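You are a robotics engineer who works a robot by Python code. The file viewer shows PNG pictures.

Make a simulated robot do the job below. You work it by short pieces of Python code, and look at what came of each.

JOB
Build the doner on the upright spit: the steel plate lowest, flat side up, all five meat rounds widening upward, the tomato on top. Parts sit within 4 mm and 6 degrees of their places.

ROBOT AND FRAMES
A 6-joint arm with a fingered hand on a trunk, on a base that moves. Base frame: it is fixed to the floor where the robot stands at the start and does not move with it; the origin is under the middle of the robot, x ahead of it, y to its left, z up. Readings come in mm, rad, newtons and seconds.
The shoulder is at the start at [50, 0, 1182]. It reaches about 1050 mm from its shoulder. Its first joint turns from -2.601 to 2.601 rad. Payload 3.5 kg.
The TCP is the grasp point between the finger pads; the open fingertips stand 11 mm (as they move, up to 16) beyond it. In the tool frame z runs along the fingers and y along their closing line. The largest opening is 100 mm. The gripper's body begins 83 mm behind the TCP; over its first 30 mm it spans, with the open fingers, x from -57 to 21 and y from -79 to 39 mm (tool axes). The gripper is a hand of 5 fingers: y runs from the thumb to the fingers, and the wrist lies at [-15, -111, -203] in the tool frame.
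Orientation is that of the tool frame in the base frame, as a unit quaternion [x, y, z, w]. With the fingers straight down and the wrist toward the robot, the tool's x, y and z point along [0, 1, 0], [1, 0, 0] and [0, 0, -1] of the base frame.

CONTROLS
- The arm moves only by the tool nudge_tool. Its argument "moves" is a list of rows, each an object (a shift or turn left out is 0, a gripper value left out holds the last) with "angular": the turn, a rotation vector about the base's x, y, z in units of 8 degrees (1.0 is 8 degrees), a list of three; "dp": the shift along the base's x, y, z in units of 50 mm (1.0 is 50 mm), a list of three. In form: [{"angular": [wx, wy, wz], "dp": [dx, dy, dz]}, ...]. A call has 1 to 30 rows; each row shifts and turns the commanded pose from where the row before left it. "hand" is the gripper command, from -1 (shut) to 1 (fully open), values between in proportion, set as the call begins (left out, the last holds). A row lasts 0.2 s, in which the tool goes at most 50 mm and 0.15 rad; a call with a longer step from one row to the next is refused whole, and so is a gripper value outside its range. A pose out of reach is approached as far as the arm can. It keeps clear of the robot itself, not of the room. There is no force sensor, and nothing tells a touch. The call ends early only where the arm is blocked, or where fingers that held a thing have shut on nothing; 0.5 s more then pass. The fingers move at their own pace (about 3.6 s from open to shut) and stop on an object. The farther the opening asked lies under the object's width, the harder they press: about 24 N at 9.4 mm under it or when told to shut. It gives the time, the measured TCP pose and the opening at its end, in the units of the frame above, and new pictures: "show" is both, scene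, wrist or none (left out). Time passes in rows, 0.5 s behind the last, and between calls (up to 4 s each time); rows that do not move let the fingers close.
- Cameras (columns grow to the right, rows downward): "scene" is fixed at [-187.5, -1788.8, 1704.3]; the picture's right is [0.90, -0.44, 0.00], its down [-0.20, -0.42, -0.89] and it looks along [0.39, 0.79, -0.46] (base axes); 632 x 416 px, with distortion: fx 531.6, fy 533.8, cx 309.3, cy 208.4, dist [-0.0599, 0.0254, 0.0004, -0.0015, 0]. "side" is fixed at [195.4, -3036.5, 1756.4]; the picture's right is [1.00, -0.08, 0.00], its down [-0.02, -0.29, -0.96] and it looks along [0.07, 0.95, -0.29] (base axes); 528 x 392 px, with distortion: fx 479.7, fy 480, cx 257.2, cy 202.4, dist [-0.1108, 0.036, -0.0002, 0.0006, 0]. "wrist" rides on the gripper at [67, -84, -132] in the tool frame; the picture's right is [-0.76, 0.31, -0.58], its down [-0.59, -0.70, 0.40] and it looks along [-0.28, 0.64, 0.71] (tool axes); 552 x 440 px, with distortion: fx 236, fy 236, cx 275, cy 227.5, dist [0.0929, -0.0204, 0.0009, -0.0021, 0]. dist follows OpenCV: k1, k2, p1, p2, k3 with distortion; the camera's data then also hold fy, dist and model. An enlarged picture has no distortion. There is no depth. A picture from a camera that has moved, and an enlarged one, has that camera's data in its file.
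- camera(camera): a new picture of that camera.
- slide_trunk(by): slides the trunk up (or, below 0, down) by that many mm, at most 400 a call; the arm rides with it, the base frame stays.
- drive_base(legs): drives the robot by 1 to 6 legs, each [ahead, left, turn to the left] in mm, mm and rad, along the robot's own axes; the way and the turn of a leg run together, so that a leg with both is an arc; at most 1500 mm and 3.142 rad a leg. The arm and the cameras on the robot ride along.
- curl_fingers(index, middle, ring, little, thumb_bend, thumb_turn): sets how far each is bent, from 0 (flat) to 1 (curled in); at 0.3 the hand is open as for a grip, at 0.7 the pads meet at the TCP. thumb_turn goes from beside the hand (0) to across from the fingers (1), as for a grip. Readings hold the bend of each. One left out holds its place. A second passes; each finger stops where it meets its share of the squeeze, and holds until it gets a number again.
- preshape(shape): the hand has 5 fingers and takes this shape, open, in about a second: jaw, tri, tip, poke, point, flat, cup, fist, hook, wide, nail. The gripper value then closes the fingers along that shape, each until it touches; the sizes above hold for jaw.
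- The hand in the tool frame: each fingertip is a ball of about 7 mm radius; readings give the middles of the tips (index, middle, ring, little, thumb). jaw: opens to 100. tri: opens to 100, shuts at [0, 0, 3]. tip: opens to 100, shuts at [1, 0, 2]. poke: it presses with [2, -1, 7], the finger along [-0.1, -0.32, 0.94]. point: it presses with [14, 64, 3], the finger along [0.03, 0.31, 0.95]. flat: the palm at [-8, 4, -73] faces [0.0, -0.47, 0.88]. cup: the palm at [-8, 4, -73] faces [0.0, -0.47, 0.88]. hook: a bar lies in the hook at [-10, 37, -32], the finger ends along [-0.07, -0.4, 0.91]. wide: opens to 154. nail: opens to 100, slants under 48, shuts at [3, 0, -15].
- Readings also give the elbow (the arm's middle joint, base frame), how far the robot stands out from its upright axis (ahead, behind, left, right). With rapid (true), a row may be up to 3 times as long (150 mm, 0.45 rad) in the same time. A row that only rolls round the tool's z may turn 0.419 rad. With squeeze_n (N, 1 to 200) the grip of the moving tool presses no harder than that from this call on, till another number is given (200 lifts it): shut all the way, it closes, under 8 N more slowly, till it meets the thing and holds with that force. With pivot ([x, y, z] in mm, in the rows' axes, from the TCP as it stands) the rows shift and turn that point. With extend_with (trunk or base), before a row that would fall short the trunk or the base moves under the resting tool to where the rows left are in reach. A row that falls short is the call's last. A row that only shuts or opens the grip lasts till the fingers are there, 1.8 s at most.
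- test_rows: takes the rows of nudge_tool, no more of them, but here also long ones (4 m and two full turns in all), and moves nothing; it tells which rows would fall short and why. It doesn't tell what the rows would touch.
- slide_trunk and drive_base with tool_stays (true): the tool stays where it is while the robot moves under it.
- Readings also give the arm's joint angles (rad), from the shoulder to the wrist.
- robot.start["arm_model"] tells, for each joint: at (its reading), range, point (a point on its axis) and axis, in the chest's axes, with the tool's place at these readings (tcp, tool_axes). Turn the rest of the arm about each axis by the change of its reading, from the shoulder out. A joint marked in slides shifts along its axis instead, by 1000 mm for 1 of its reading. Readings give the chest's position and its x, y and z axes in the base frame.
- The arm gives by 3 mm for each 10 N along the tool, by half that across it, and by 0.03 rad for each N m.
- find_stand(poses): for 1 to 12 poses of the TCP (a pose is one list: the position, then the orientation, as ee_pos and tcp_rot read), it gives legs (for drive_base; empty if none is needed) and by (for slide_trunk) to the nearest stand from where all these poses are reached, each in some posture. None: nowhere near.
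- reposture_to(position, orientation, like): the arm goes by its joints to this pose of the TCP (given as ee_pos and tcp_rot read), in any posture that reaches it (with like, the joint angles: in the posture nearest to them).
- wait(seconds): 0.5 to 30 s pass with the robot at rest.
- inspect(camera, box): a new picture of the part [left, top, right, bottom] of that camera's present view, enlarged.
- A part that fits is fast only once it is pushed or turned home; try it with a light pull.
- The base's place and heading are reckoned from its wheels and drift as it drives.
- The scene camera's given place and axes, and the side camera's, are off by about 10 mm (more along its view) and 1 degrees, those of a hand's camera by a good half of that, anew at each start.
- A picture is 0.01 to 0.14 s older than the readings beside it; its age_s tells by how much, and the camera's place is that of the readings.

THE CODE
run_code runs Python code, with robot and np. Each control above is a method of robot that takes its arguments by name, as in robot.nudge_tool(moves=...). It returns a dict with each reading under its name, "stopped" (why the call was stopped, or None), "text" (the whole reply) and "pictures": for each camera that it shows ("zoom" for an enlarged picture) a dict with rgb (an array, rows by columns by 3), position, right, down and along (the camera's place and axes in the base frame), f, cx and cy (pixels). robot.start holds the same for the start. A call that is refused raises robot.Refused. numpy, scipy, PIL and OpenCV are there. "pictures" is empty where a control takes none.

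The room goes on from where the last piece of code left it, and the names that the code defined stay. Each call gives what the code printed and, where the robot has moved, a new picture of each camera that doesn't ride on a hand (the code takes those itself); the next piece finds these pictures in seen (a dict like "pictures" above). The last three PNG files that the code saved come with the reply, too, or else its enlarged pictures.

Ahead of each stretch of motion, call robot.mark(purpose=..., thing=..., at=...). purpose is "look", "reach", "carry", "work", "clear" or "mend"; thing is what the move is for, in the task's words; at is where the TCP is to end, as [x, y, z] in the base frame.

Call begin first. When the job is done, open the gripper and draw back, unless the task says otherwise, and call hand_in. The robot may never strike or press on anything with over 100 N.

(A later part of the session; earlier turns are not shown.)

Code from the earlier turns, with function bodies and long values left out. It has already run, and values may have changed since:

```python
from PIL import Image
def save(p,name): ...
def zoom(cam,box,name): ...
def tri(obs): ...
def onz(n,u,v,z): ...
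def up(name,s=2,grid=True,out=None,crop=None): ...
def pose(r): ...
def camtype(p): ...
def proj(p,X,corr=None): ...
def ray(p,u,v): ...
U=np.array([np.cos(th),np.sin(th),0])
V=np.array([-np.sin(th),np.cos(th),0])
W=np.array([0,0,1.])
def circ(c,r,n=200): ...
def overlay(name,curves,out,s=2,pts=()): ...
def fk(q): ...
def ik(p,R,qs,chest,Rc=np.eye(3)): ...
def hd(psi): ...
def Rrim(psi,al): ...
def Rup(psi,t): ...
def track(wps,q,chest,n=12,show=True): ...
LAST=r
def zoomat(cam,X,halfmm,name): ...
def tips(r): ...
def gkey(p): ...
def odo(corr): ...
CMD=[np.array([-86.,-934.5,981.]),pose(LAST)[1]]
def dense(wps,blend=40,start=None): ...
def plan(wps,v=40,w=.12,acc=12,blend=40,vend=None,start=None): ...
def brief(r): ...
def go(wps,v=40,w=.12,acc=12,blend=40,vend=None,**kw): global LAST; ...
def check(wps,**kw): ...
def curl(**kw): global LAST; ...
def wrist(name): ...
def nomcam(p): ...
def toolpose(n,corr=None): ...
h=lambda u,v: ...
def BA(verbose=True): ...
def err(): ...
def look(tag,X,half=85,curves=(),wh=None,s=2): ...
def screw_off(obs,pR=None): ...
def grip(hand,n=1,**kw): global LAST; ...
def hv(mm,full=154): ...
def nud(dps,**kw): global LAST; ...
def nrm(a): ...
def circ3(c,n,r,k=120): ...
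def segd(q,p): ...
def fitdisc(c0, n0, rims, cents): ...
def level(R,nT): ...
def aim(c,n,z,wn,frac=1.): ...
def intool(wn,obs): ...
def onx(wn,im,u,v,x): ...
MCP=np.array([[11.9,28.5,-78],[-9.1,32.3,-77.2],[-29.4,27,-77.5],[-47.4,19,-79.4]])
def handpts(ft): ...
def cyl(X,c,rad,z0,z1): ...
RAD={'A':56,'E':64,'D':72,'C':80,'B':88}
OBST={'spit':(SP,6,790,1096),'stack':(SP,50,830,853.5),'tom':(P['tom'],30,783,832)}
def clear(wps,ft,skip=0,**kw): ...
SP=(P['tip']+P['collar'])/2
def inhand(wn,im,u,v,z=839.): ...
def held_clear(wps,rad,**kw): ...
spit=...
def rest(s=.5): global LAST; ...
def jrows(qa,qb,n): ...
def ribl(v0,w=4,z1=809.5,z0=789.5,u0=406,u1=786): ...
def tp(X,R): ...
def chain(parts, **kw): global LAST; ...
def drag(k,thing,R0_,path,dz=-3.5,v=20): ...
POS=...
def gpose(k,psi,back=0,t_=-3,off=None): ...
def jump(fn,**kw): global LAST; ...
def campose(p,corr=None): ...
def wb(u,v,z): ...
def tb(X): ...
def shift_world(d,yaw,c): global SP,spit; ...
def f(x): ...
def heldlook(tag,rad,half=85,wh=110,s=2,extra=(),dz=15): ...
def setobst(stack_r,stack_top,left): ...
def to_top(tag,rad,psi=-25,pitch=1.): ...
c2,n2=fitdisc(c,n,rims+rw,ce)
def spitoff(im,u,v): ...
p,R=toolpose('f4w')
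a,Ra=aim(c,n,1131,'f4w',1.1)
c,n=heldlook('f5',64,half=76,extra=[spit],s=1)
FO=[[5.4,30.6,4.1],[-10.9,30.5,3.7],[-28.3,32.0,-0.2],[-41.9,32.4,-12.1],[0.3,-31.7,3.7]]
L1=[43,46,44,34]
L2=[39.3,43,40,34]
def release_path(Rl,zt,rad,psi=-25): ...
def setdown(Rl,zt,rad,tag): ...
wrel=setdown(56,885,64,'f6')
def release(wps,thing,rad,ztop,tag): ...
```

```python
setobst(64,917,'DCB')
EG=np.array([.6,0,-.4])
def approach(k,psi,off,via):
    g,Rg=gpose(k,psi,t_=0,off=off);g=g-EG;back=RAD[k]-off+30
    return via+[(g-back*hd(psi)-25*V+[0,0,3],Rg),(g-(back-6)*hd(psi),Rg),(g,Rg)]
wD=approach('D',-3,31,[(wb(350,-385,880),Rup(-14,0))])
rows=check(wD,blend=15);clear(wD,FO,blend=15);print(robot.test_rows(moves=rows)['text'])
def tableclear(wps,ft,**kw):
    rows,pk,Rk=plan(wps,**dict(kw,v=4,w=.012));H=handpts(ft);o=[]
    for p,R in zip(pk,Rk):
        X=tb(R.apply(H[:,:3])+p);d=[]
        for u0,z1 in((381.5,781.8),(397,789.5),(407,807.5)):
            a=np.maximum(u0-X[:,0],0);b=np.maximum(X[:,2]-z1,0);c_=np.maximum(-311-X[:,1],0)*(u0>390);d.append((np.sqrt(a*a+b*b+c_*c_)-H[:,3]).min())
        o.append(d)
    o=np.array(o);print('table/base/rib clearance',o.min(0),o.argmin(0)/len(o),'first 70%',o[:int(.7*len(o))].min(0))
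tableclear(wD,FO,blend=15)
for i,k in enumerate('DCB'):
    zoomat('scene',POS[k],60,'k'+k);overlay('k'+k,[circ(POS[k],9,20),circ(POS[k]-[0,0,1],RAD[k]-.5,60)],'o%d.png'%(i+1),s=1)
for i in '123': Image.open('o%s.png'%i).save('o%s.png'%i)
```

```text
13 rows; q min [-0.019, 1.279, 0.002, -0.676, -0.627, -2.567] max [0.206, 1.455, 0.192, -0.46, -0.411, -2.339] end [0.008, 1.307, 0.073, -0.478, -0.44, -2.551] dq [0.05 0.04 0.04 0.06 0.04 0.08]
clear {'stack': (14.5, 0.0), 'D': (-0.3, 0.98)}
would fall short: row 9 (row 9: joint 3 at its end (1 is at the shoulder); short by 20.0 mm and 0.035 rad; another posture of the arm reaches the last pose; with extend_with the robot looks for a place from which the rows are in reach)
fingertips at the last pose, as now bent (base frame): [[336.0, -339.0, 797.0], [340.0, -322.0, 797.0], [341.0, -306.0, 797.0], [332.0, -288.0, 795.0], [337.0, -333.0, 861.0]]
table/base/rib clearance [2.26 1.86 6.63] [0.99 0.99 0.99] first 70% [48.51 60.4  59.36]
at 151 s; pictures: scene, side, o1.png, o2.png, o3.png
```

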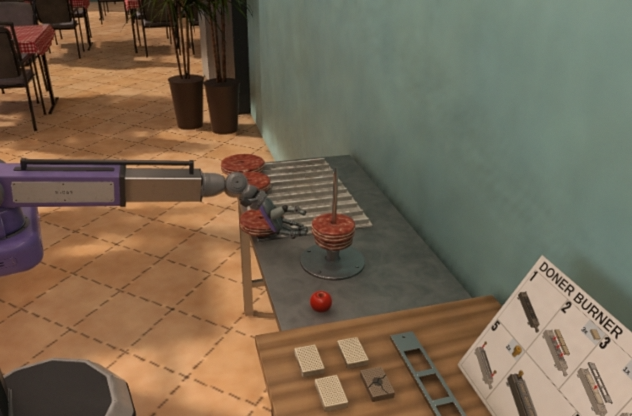

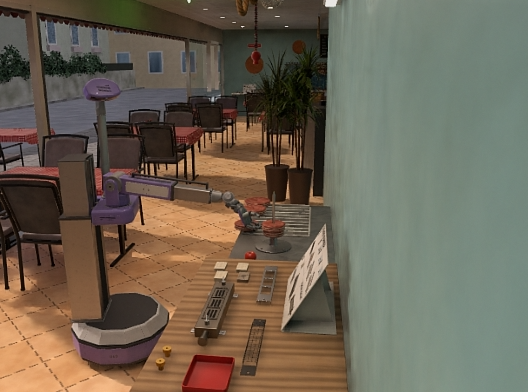

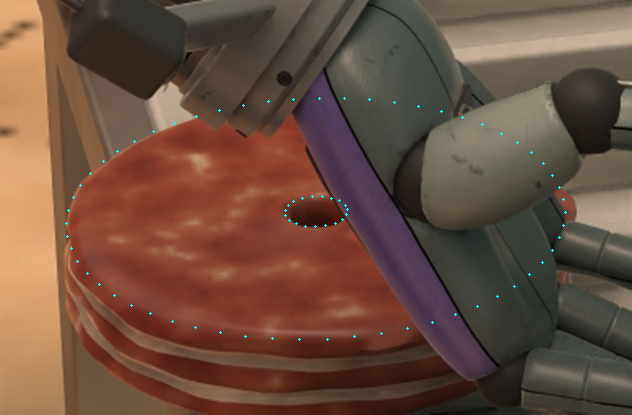

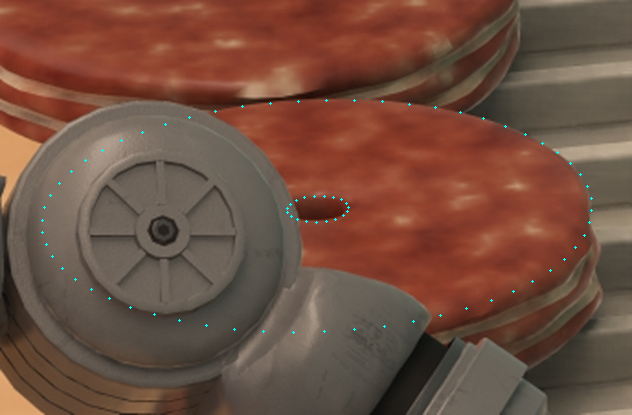

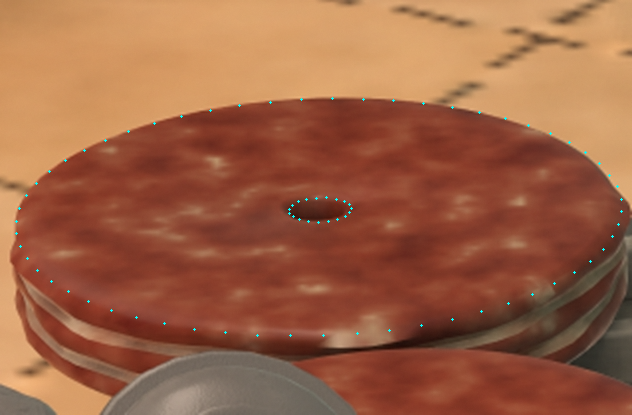

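```python
def approach(k,psi,off,via,extra=30,side=25):
    g,Rg=gpose(k,psi,t_=0,off=off);g=g-EG;back=RAD[k]-off+extra
    return via+[(g-back*hd(psi)-side*V+[0,0,3],Rg),(g-(back-6)*hd(psi),Rg),(g,Rg)]
print(U,V,np.degrees(np.arctan2(U[1],U[0])))
for psi,extra,side in [(-3,18,20),(-10,20,20),(-13,20,20),(-16,22,20)]:
    wD=approach('D',psi,31,[(wb(350,-385,880),Rup(-18,0))],extra,side)
    print(psi,extra,[tb(p).round(0).tolist() for p,R in wD])
    rows=check(wD,v=30,acc=8,blend=15,vend=3);clear(wD,FO,blend=15);tableclear(wD,FO,blend=15);print(robot.test_rows(moves=rows)['text'][:200])
```

```text
[ 0.98 -0.2   0.  ] [0.2  0.98 0.  ] -11.700000000000001
-3 18 [[350.0, -385.0, 880.0], [330.0, -277.0, 831.0], [336.0, -258.0, 828.0], [389.0, -260.0, 828.0]]
19 rows; q min [-0.011, 1.281, 0.014, -0.676, -0.627, -2.551] max [0.206, 1.455, 0.192, -0.478, -0.42, -2.339] end [0.008, 1.307, 0.073, -0.478, -0.44, -2.551] dq [0.03 0.03 0.03 0.03 0.04 0.04]
clear {'stack': (14.5, 0.0), 'D': (-0.3, 0.98)}
table/base/rib clearance [2.26 1.86 6.63] [0.99 0.99 0.99] first 70% [45.84 54.37 55.62]
every row is in reach
fingertips at the last pose, as now bent (base frame): [[336.0, -339.0, 797.0], [340.0, -322.0, 797.0], [340.0, -306.0, 797.0], [331.0, -288.0, 795.0], [336.0, -333.0, 861.0]]
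-10 20 [[350.0, -385.0, 880.0], [328.0, -266.0, 831.0], [334.0, -247.0, 828.0], [388.0, -257.0, 828.0]]
20 rows; q min [-0.08, 1.289, 0.022, -0.751, -0.627, -2.408] max [0.206, 1.455, 0.192, -0.575, -0.529, -2.178] end [-0.041, 1.312, 0.083, -0.69, -0.537, -2.262] dq [0.04 0.02 0.03 0.03 0.01 0.04]
clear {'stack': (14.5, 0.0), 'D': (-0.3, 0.98)}
table/base/rib clearance [1.83 0.52 5.78] [0.99 0.99 0.99] first 70% [45.06 53.83 54.74]
every row is in reach
fingertips at the last pose, as now bent (base frame): [[336.0, -335.0, 797.0], [342.0, -319.0, 797.0], [344.0, -303.0, 797.0], [337.0, -284.0, 795.0], [337.0, -329.0, 861.0]]
-13 20 [[350.0, -385.0, 880.0], [329.0, -261.0, 831.0], [335.0, -242.0, 828.0], [388.0, -255.0, 828.0]]
20 rows; q min [-0.105, 1.293, 0.025, -0.808, -0.627, -2.407] max [0.206, 1.455, 0.192, -0.579, -0.57, -2.085] end [-0.061, 1.314, 0.088, -0.752, -0.585, -2.167] dq [0.05 0.02 0.03 0.05 0.02 0.07]
clear {'stack': (14.5, 0.0), 'D': (-0.3, 0.98)}
table/base/rib clearance [ 1.36 -0.1   5.18] [0.99 0.99 0.99] first 70% [43.95 52.67 53.96]
every row is in reach
fingertips at the last pose, as now bent (base frame): [[335.0, -334.0, 797.0], [342.0, -318.0, 797.0], [345.0, -302.0, 797.0], [340.0, -283.0, 795.0], [337.0, -328.0, 861.0]]
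-16 22 [[350.0, -385.0, 880.0], [328.0, -256.0, 831.0], [333.0, -237.0, 828.0], [388.0, -253.0, 828.0]]
20 rows; q min [-0.132, 1.296, 0.027, -0.853, -0.658, -2.407] max [0.206, 1.455, 0.192, -0.582, -0.574, -2.003] end [-0.08, 1.317, 0.095, -0.801, -0.635, -2.084] dq [0.05 0.02 0.03 0.06 0.02 0.09]
clear {'stack': (14.5, 0.0), 'D': (-0.3, 0.98)}
table/base/rib clearance [ 0.84 -0.5   3.69] [0.99 0.99 0.99] first 70% [43.81 52.46 53.8 ]
every row is in reach
fingertips at the last pose, as now bent (base frame): [[336.0, -332.0, 797.0], [344.0, -317.0, 797.0], [347.0, -301.0, 797.0], [343.0, -282.0, 795.0], [338.0, -326.0, 861.0]]
at 151 s; pictures: scene, side
```

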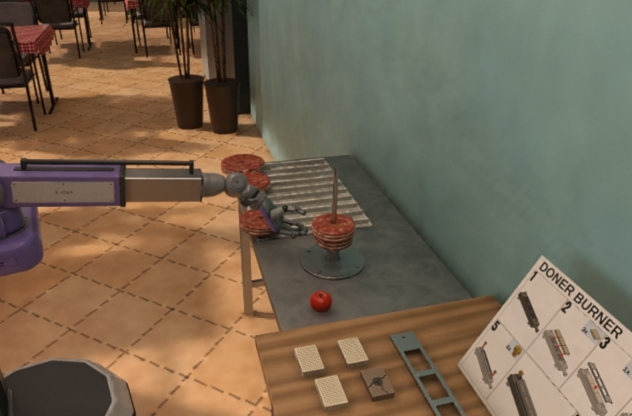

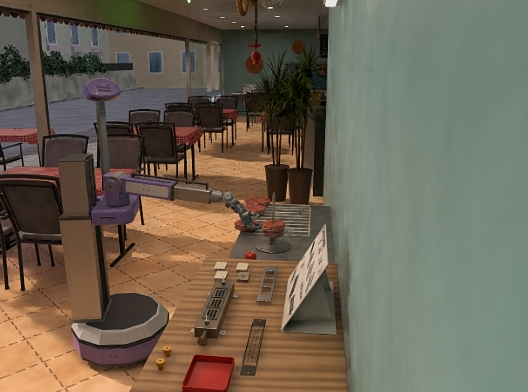

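```python
print(MCP,L1,L2)
wD=approach('D',-4,31,[(wb(350,-385,880),Rup(-16,0))],18,20)
H=handpts(FO);p,R=wD[-1];X=H[:,:3]@R.T+p;d=cyl(X,*OBST['D'])-H[:,3]
for i in np.argsort(d)[:6]: print(i//7,H[i].round(1),d[i].round(1))
rows=check(wD,v=30,acc=8,blend=15,vend=3);clear(wD[:-1],FO,blend=15);tableclear(wD,FO,blend=15);print(robot.test_rows(moves=rows)['text'][:200])
```

```text
[[ 11.9  28.5 -78. ]
 [ -9.1  32.3 -77.2]
 [-29.4  27.  -77.5]
 [-47.4  19.  -79.4]] [43, 46, 44, 34] [39.3, 43, 40, 34]
0 [  8.5  29.6 -35.1   9. ] -0.3
0 [  9.1  29.4 -42.3   9. ] 0.3
7 [-43.8  27.9 -34.8   7.5] 0.4
7 [-43.3  29.  -29.1   7.5] 0.6
1 [  8.5  29.6 -35.1   7.5] 1.2
1 [  8.   29.8 -28.6   7.5] 1.4
19 rows; q min [-0.02, 1.282, 0.015, -0.676, -0.627, -2.503] max [0.206, 1.455, 0.192, -0.515, -0.433, -2.339] end [0.001, 1.308, 0.074, -0.515, -0.452, -2.503] dq [0.04 0.03 0.03 0.04 0.03 0.05]
clear {'stack': (14.5, 0.0), 'D': (5.5, 0.8)}
table/base/rib clearance [2.24 1.82 6.54] [0.99 0.99 0.99] first 70% [45.87 54.39 55.97]
every row is in reach
fingertips at the last pose, as now bent (base frame): [[336.0, -339.0, 797.0], [341.0, -322.0, 797.0], [341.0, -306.0, 797.0], [333.0, -288.0, 795.0], [337.0, -333.0, 861.0]]
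at 151 s; pictures: scene, side
```

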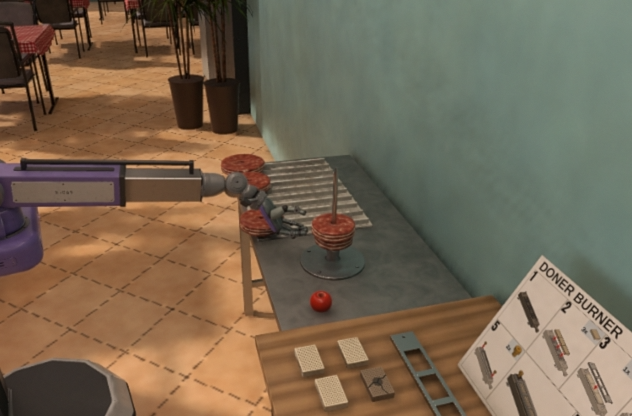

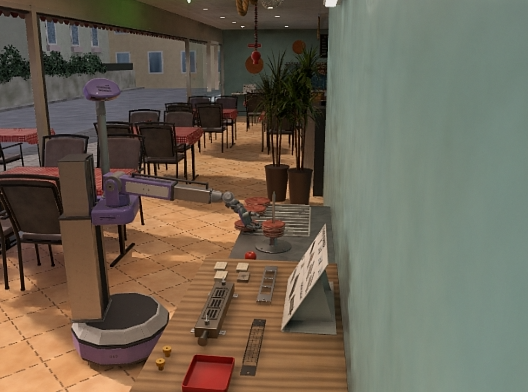

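```python
robot.mark(purpose='reach',thing='third meat round',at=wD[-1][0].tolist())
r=go(wD,v=30,acc=8,blend=15,vend=3,hand=hv(48,100))
c=POS['D'];look('gD',c-25*U-[0,0,15],95,[circ(c,9,20),circ(c-[0,0,.5],71.5,60),circ(c-[0,0,30],71.5,60)],wh=120,s=1)
print(LAST['fingertips'],toolpose('gDw')[0],gpose('D',-4,0,0,31)[0])
```

```text
19 rows
t 155.9 stopped None pos [ 333.6 -331.8  829. ] tb [ 388.35 -260.32  829.  ] err [-0.26 -0.46  0.6 ] [-0.16  0.08  0.01] w 49.2 bend [0.51, 0.5, 0.5, 0.5, 0.5, 1.0] 
 q [0.003, 1.309, 0.0, 0.073, -0.522, -0.457, -2.499] chest [-442.8, -262.2, 1083.3] 
 tips [[5.7, 31.2, 4.5], [-11.4, 30.7, 3.8], [-27.1, 32.2, -0.7], [-42.4, 34.1, -13.2], [-0.2, -31.9, 1.7]]
[[5.7, 31.2, 4.5], [-11.4, 30.7, 3.8], [-27.1, 32.2, -0.7], [-42.4, 34.1, -13.2], [-0.2, -31.9, 1.7]] [ 333.56 -332.44  829.49] [ 334.46 -331.34  828.  ]
at 156 s; pictures: scene, side, o1.png, o2.png, o3.png
```

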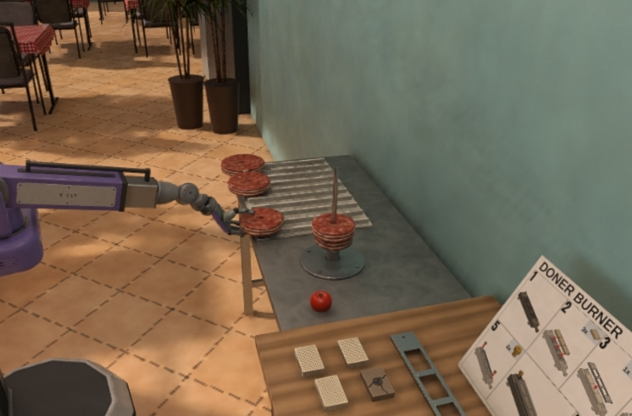

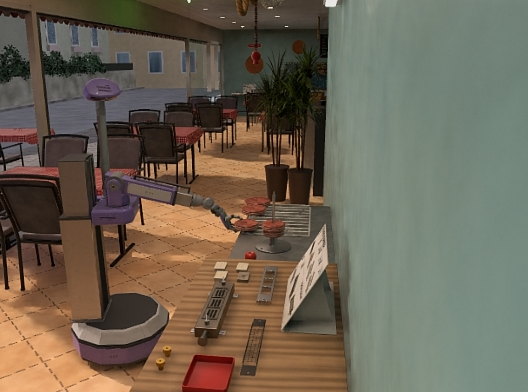

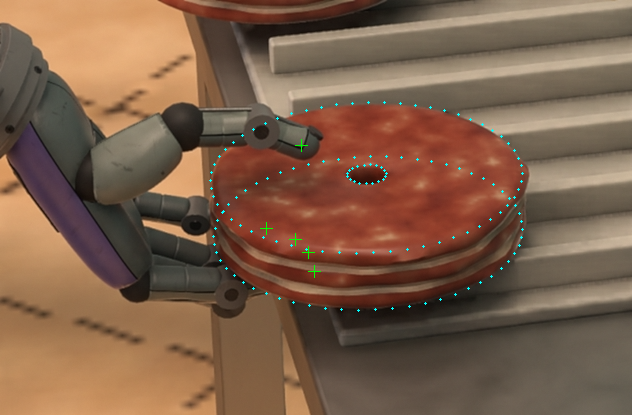

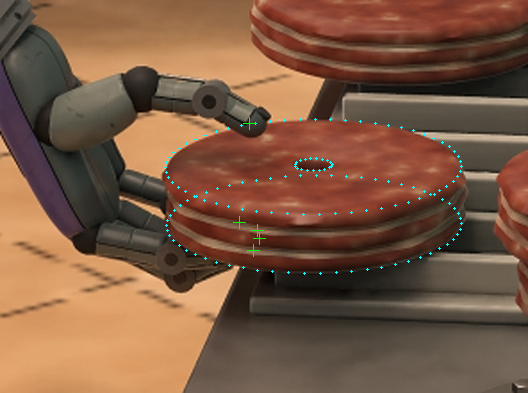

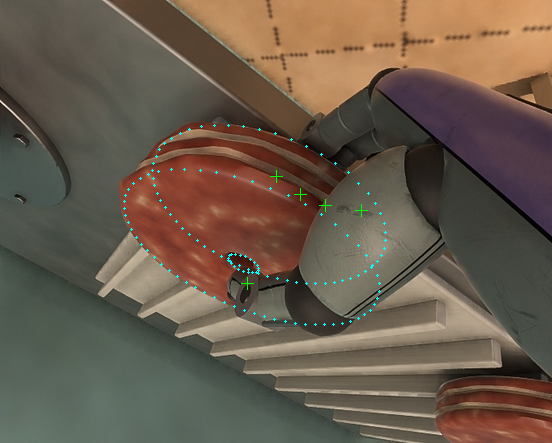

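```python
def closeup(psi,th,tag,k):
    tipT=np.array([0,28,4.]);tip=CMD[0]+CMD[1]@tipT;R1=Rup(psi,th)
    chain([([(tip-R1@tipT,R1)],dict(v=20,w=.07,acc=60,blend=0)),(1,None)],hand=-1)
    wrist(tag+'w');p,R=toolpose(tag+'w');return R.T@(POS[k]-p),R.T@W
cT,nT=closeup(-4,-5,'cD','D');print(cT,nT)
heldlook('cD',71.5,half=95,wh=120,s=1)
```

```text
3 rows
t 157.0 stopped None pos [ 331.1 -331.4  828.7] tb [ 385.82 -260.44  828.7 ] err [-0.43 -0.72  0.76] [-0.15  0.34  0.34] w 35.0 bend [0.54, 0.54, 0.55, 0.59, 0.57, 1.0] 
 q [0.003, 1.274, 0.0, 0.068, -0.695, -0.363, -2.335] chest [-442.6, -262.2, 1083.3] 
 tips [[5.7, 27.0, 4.2], [-11.0, 27.3, 4.0], [-28.2, 26.7, 0.9], [-41.3, 23.8, -12.0], [0.0, -24.0, 3.2]]
[-7.55 -9.11 34.64] [ 0.   -1.    0.08]
at 157 s; pictures: scene, side, o1.png, o2.png, o3.png
```

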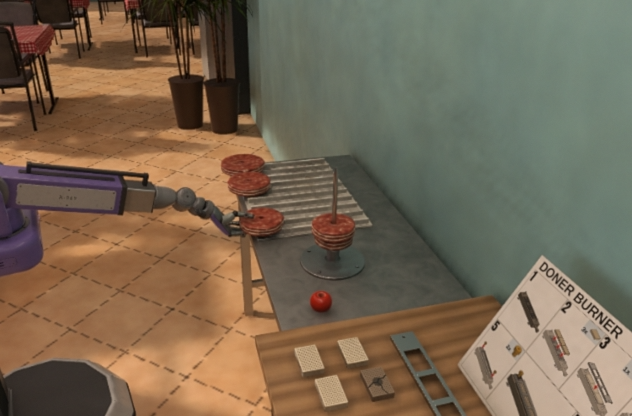

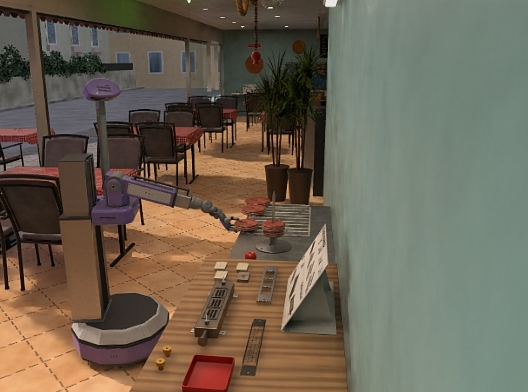

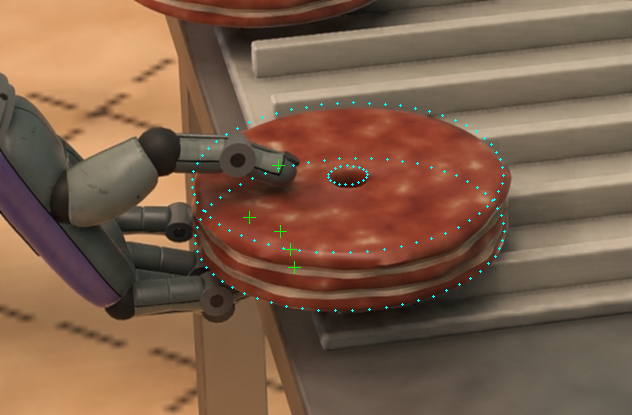

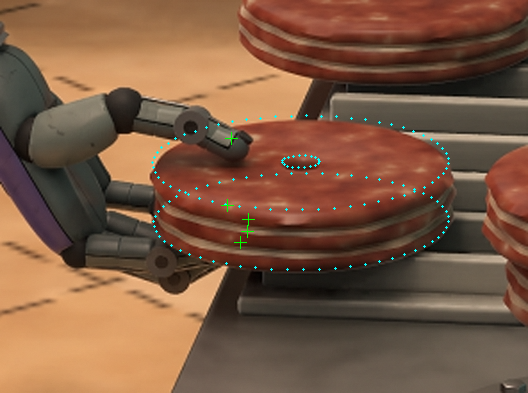

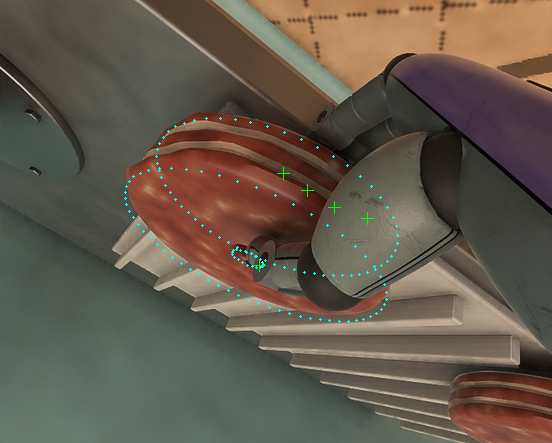

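```python
r=nud([[0,0,0]]*2)
wrist('cDw');p,R=toolpose('cDw');cT=R.T@(POS['D']-p);nT=R.T@W
if r['opening' if 'opening' in r else [k for k in r if 'width' in k or 'open' in k][0]]<31:
    robot.mark(purpose='carry',thing='third meat round',at=(SP+[0,0,935]-33*hd(-25)).tolist())
    go([(CMD[0]+[0,0,45],None)],v=14,acc=4)
heldlook('lD',71.5,half=95,wh=120,s=1)
```

```text
t 158.2 stopped None pos [ 331.  -331.3  829.1] tb [ 385.7  -260.36  829.1 ] err [-0.53 -0.62  1.16] [-0.18  0.51  0.38] w 25.4 bend [0.56, 0.55, 0.56, 0.58, 0.63, 1.0] 
 q [0.002, 1.274, 0.0, 0.068, -0.691, -0.367, -2.34] chest [-442.7, -262.2, 1083.3] 
 tips [[5.8, 25.0, 3.9], [-11.1, 24.8, 4.1], [-28.3, 25.7, 0.3], [-41.3, 23.8, -12.0], [0.1, -15.0, 3.6]]
7 rows
t 160.1 stopped None pos [ 331.7 -330.2  873.2] tb [ 386.16 -259.14  873.2 ] err [0.17 0.48 0.26] [0.23 0.52 0.24] w 25.9 bend [0.55, 0.55, 0.57, 0.6, 0.64, 1.0] 
 q [0.003, 1.356, 0.0, 0.056, -0.569, -0.429, -2.466] chest [-442.4, -262.3, 1083.3] 
 tips [[4.9, 25.9, 3.9], [-12.4, 25.0, 3.8], [-26.8, 24.1, 0.0], [-41.7, 21.8, -12.7], [1.7, -14.8, 2.5]]
at 160 s; pictures: scene, side, o1.png, o2.png, o3.png
```

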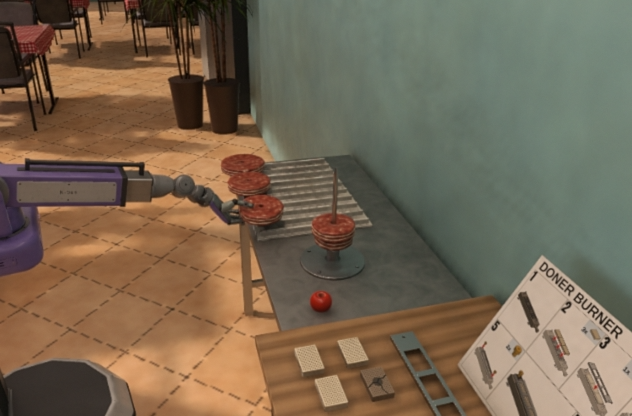

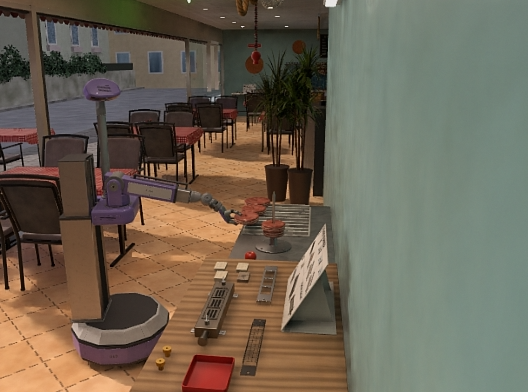

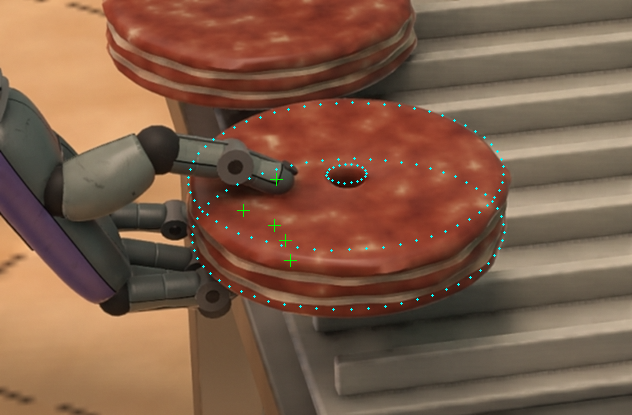

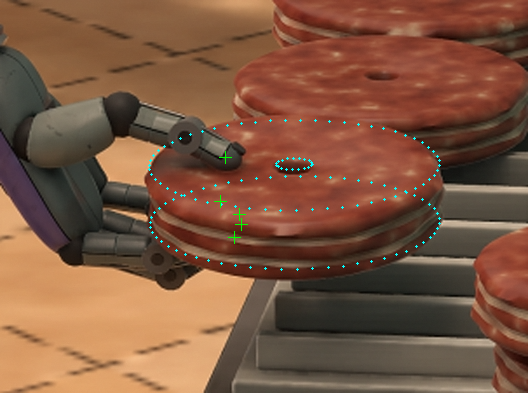

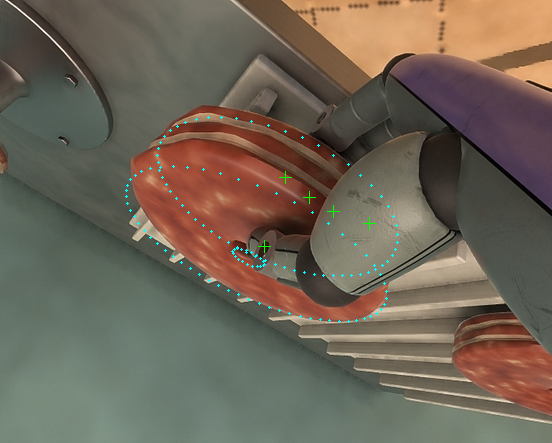

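```python
for s_,o in zip('sdz',('o1','o2','o3')): overlay('lD'+s_,[],o+'.png',s=2)
```

```text
at 160 s; pictures: o1.png, o2.png, o3.png
```

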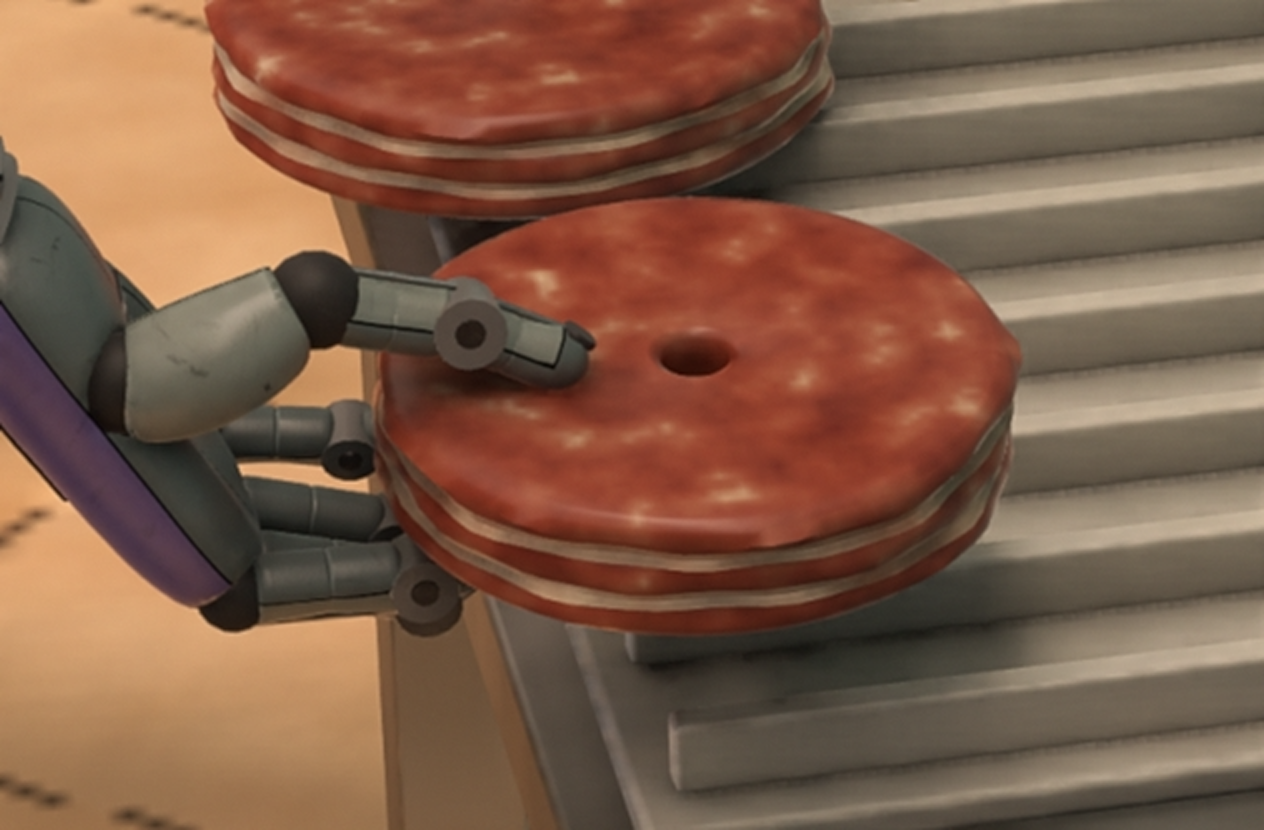

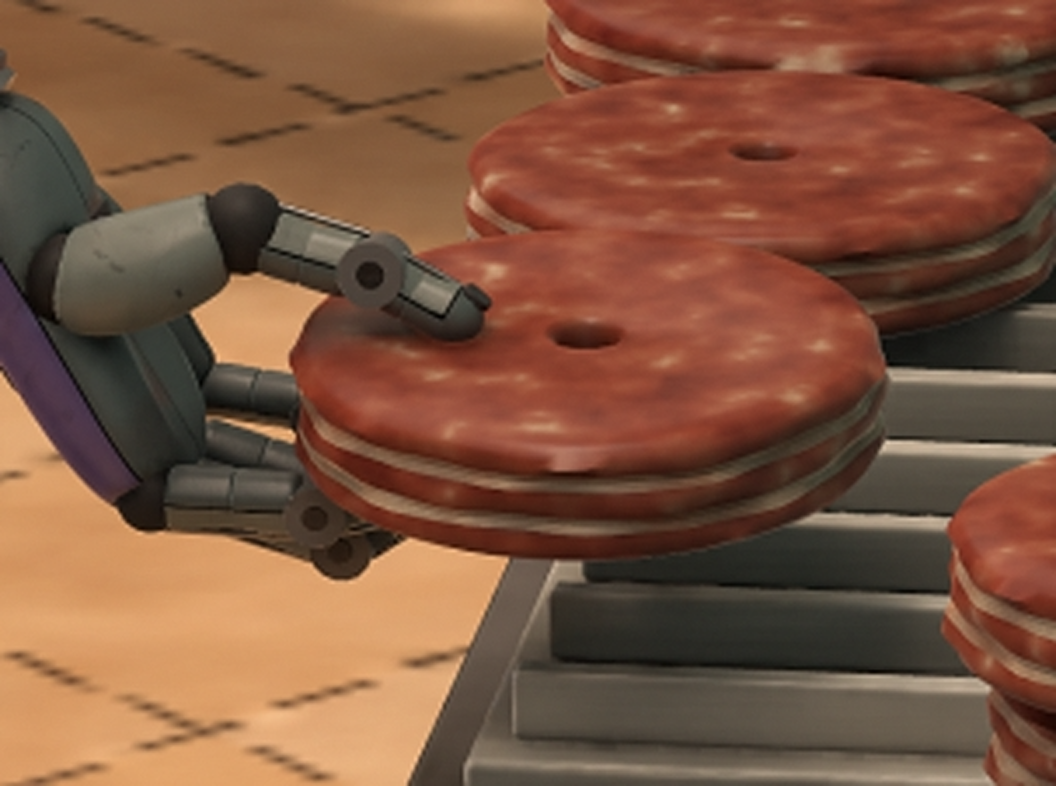

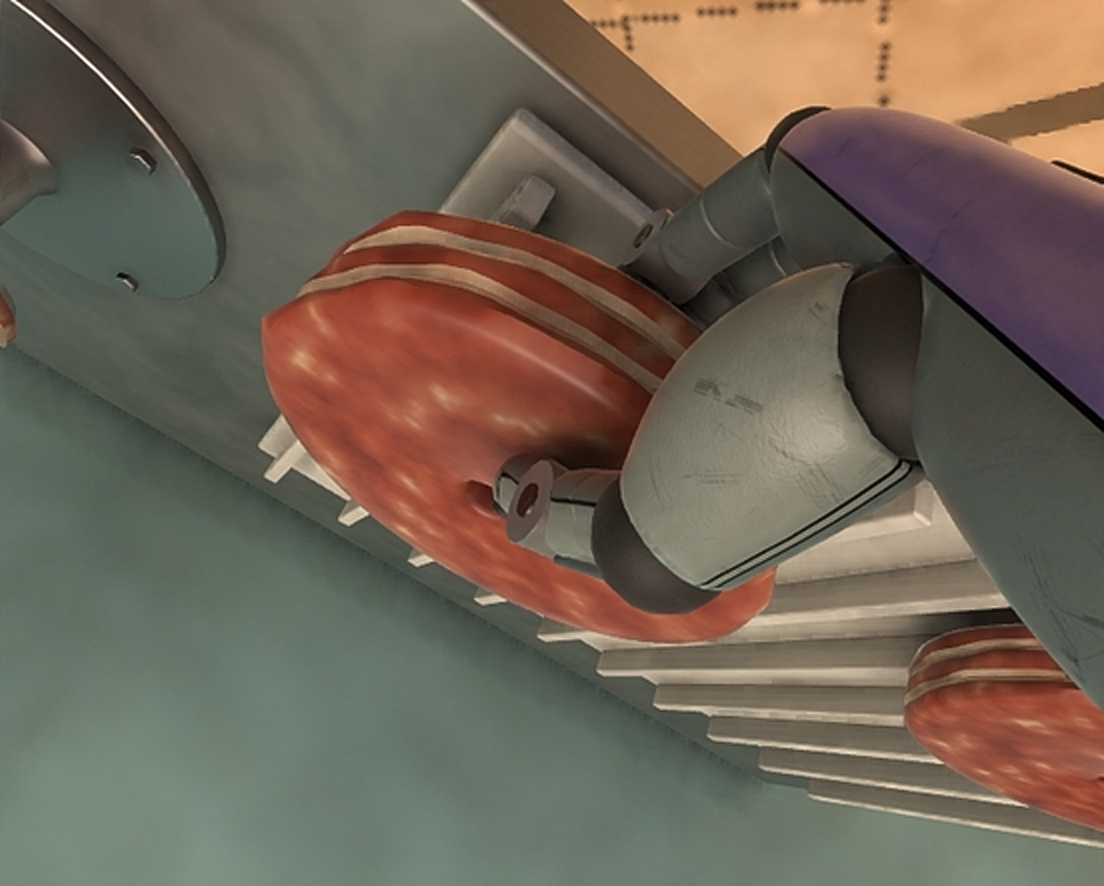

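```python
p,R=toolpose('lDw');c0=p+R@cT;n0=R@nT;print(c0,n0,tri([('lDs',*h(694,353)),('lDd',*h(587,334))]))
c,n=fitdisc(c0,n0,[('lDs',71.5,1,[(480,243),(580,207),(690,196),(800,207),(900,240),(975,292)]),('lDs',71.5,30.5,[(480,590),(580,624),(700,634),(820,620),(920,580)]),
 ('lDd',71.5,1,[(470,241),(590,228),(700,235),(800,268)]),('lDd',71.5,30.5,[(400,535),(490,554),(590,559),(700,549),(800,518)]),
 ('lDz',71.5,1,[(300,440),(370,515),(450,575),(550,622),(660,642)]),('lDz',71.5,30.5,[(470,217),(560,243),(640,282)])],[('lDs',0,694,353),('lDd',0,587,334)])
print(R.T@(c-p),R.T@n, cT,nT)
```

```text
[ 366.98 -333.33  882.28] [-0.   -0.01  1.  ] (array([ 366.2, -333.8,  882.6]), [0.2, 0.2])
centre [ 365.74 -332.67  882.61] n [-0.006, -0.066, 0.998] tilt 3.8 res [-1.   0.9  0.9  0.2 -0.8 -0.5 -2.7 -1.7 -1.5 -0.4 -0.5 -0.1  1.4  1.7 -1.9  0.1  0.3  0.2  0.2 -1.2 -1.7 -0.3  1.8  1.3 -2.9  3.8  1.3  0.4 -2.1 -0.4 -0.9
 -1. ]
[-7.43 -8.15 33.57] [ 0.06 -0.99  0.09] [-7.12 -7.72 34.91] [ 0.   -1.    0.08]
at 160 s; pictures: none, as the robot has not moved
```

```python
cT=R.T@(np.array([366.1,-333.5,882.6])-p);nT=R.T@n+[.01,0,0];nT/=np.linalg.norm(nT)
setobst(64,917,'CB');to_top('tD',71.5,psi=-25,pitch=.5)
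```

```text
19 rows; q min [-0.005, 1.35, 0.051, -0.604, -0.946, -2.614] max [0.233, 1.796, 0.251, -0.489, -0.423, -2.43] end [0.233, 1.756, 0.251, -0.523, -0.852, -2.614] dq [0.03 0.05 0.02 0.04 0.06 0.04]
clear {'spit': (14.4, 0.98)}
bottom over tip 13.5
every row is in reach
fingertips at the last pose, as now bent (base frame): [[466.0, -582.0, 1103.0], [476.0, -568.0, 1103.0], [481.0, -554.0, 1102.0], [481.0, -535.0, 1102.0], [465.0, -574.0, 1144.0
19 rows
t 164.8 stopped None pos [ 464.3 -571.1 1128.2] tb [ 564.78 -468.21 1128.2 ] err [-0.4   1.03  0.07] [ 0.3  -0.13  0.08] w 24.6 bend [0.55, 0.55, 0.56, 0.59, 0.64, 1.0] 
 q [0.239, 1.758, 0.0, 0.251, -0.517, -0.852, -2.616] chest [-441.6, -261.8, 1082.9] 
 tips [[6.5, 26.2, 4.4], [-11.2, 26.1, 3.5], [-26.7, 24.7, -0.3], [-42.0, 22.9, -12.3], [0.3, -16.3, 3.0]]
[  -1.      1.32 1139.07] [-0.01  0.    1.  ]
at 165 s; pictures: scene, side, o1.png, o2.png, o3.png
```

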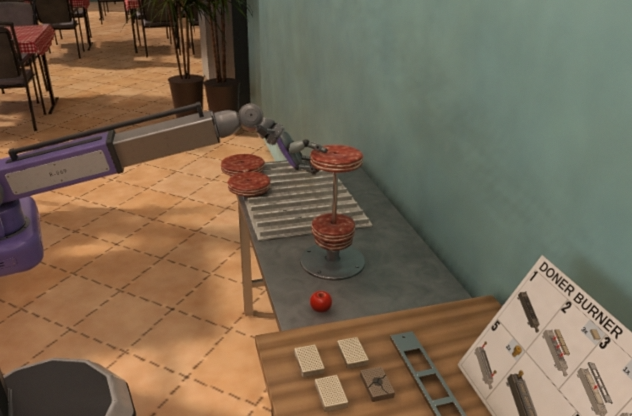

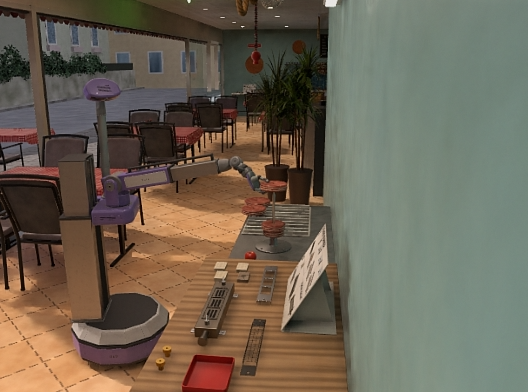

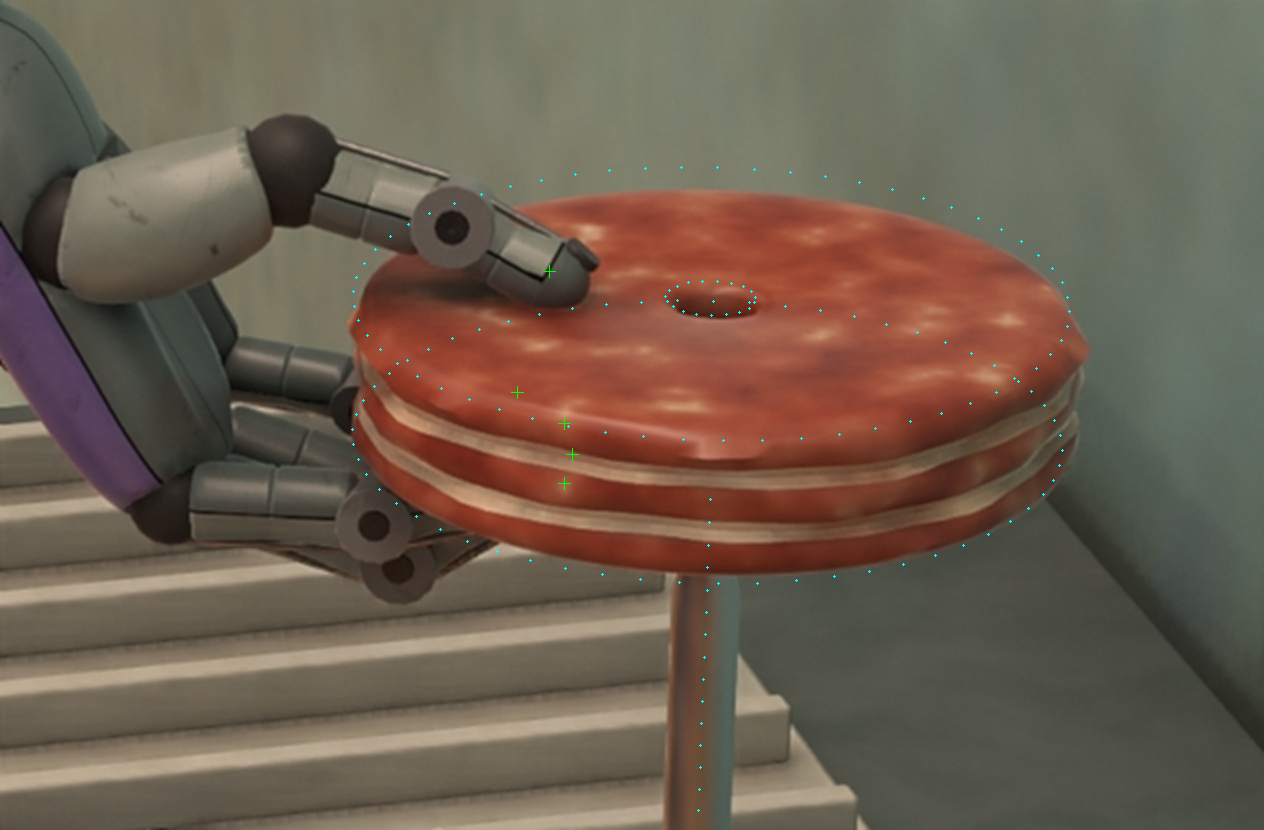

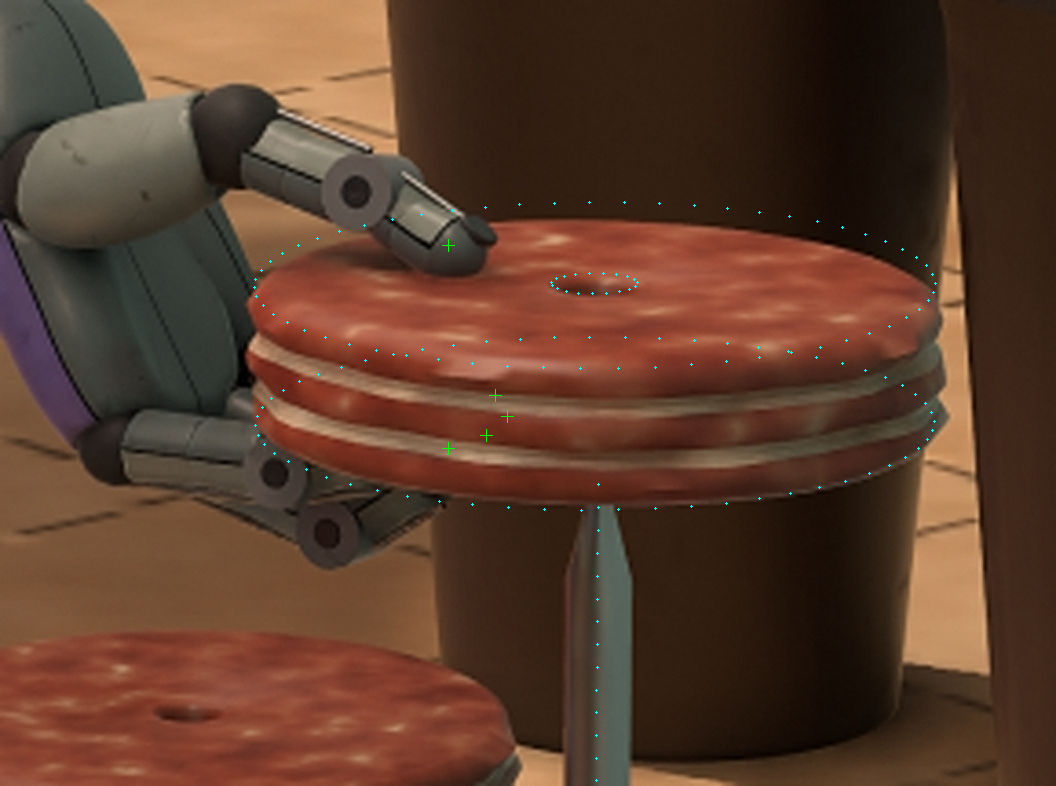

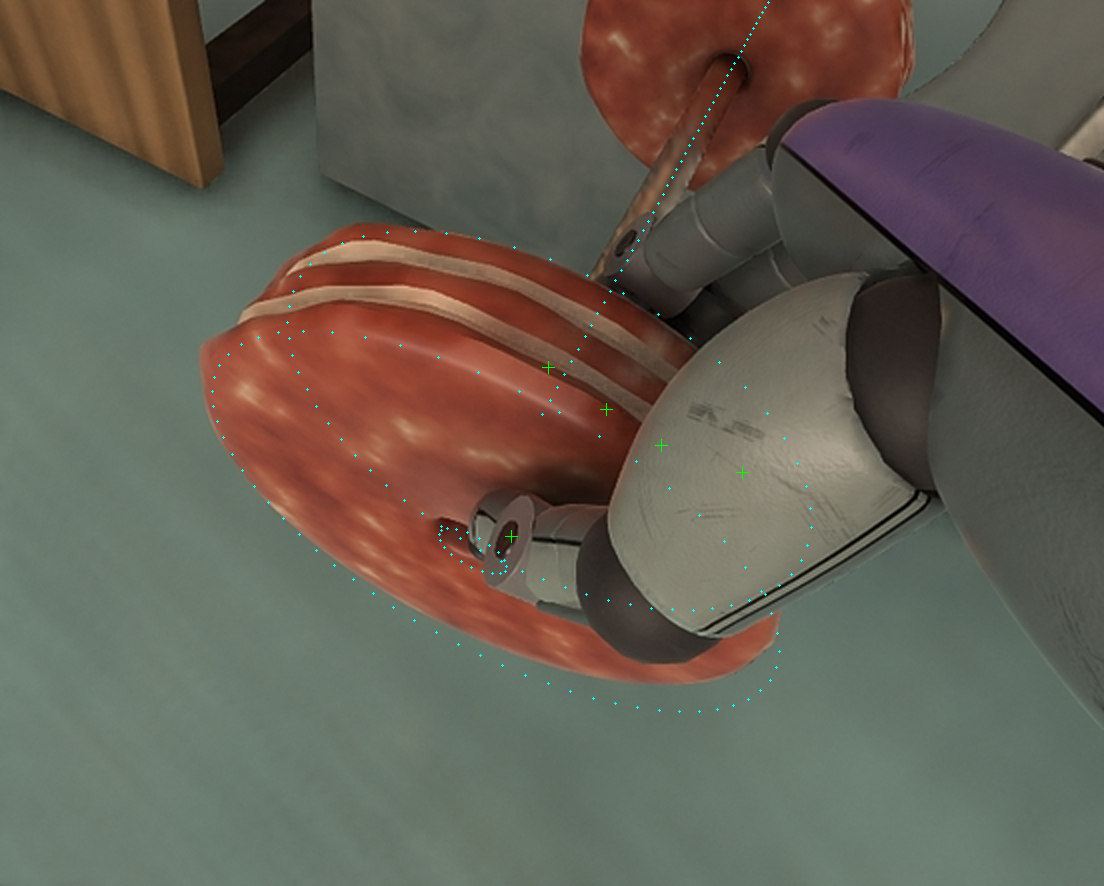

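```python
p,R=toolpose('tDw');c0=p+R@cT;n0=R@nT;ct,res=tri([('tDs',*h(713,301)),('tDd',*h(595,283))]);print(c0-SP,n0,ct-SP,res)
print(spitoff('tDs',713,301),spitoff('tDd',595,283),'spit itself',spitoff('tDs',705,630),spitoff('tDd',598,600))
c,n=fitdisc(c0,n0,[('tDs',71.5,1,[(530,203),(620,192),(710,190),(820,197),(920,219),(1000,252)]),('tDs',71.5,30.5,[(500,541),(600,565),(720,575),(840,569),(960,541)]),
 ('tDd',71.5,1,[(330,244),(520,221),(600,219),(720,226),(840,247)]),('tDd',71.5,30.5,[(380,483),(480,499),(590,504),(700,505),(800,492),(880,468)]),
 ('tDz',71.5,1,[(240,470),(320,545),(420,610),(540,661),(660,684)]),('tDz',71.5,30.5,[(440,233),(530,256),(620,295)])],[('tDs',0,713,301),('tDd',0,595,283)])
print(c-SP,R.T@(c-p),R.T@n, cT,nT)
```

```text
[  -0.36   -0.84 1138.14] [-0.01 -0.    1.  ] [  -1.05    0.05 1139.1 ] [0.3, 0.3]
[-0.85  0.49 -0.  ] [-0.93  0.11 -0.  ] spit itself [ 0. -0.  0.] [ 0.19 -0.02  0.  ]
centre [ 495.42 -585.2  1138.55] n [0.026, 0.035, 0.999] tilt 2.5 res [-1.5 -0.8 -0.3  0.9  0.1 -1.5 -1.6 -0.2  0.  -0.4 -2.  -1.6  0.2  1.4  2.   1.4  0.9  1.6  0.6  1.6 -0.3 -3.4 -0.4 -1.1 -0.7 -1.4 -3.5  0.7 -0.8 -1.1 -1.
 -0.4 -0.3  1.2]
[  -0.93    1.15 1138.55] [-7.94 -8.75 32.54] [ 0.02 -1.    0.09] [-6.72 -8.1  34.14] [ 0.07 -0.99  0.09]
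at 165 s; pictures: none, as the robot has not moved
```

```python
c=SP+[-1.,.5,1138.9];cT=R.T@(c-p);nT=R.T@n
a,Ra=aim(c,n,1131,'tDw',.9)
go([(a,Ra),(a-[0,0,60],Ra)],v=12,w=.05,blend=6)
c,n=heldlook('hD',71.5,half=86,extra=[spit],s=1,dz=10);print(c-SP,n)
```

```text
7 rows
t 166.5 stopped None pos [ 464.3 -572.1 1059.5] tb [ 564.99 -469.19 1059.5 ] err [-1.67  0.16 -0.43] [-0.19  0.15 -0.09] w 24.6 bend [0.55, 0.55, 0.56, 0.59, 0.64, 1.0] 
 q [0.241, 1.665, 0.0, 0.241, -0.539, -0.763, -2.541] chest [-441.6, -261.7, 1082.9] 
 tips [[6.3, 25.3, 4.2], [-11.2, 25.3, 4.3], [-26.7, 24.7, -0.3], [-42.0, 22.9, -12.3], [0.3, -16.3, 3.0]]
[  -1.89    1.3  1071.38] [0.01 0.01 1.  ]
at 167 s; pictures: scene, side, o1.png, o2.png, o3.png
```

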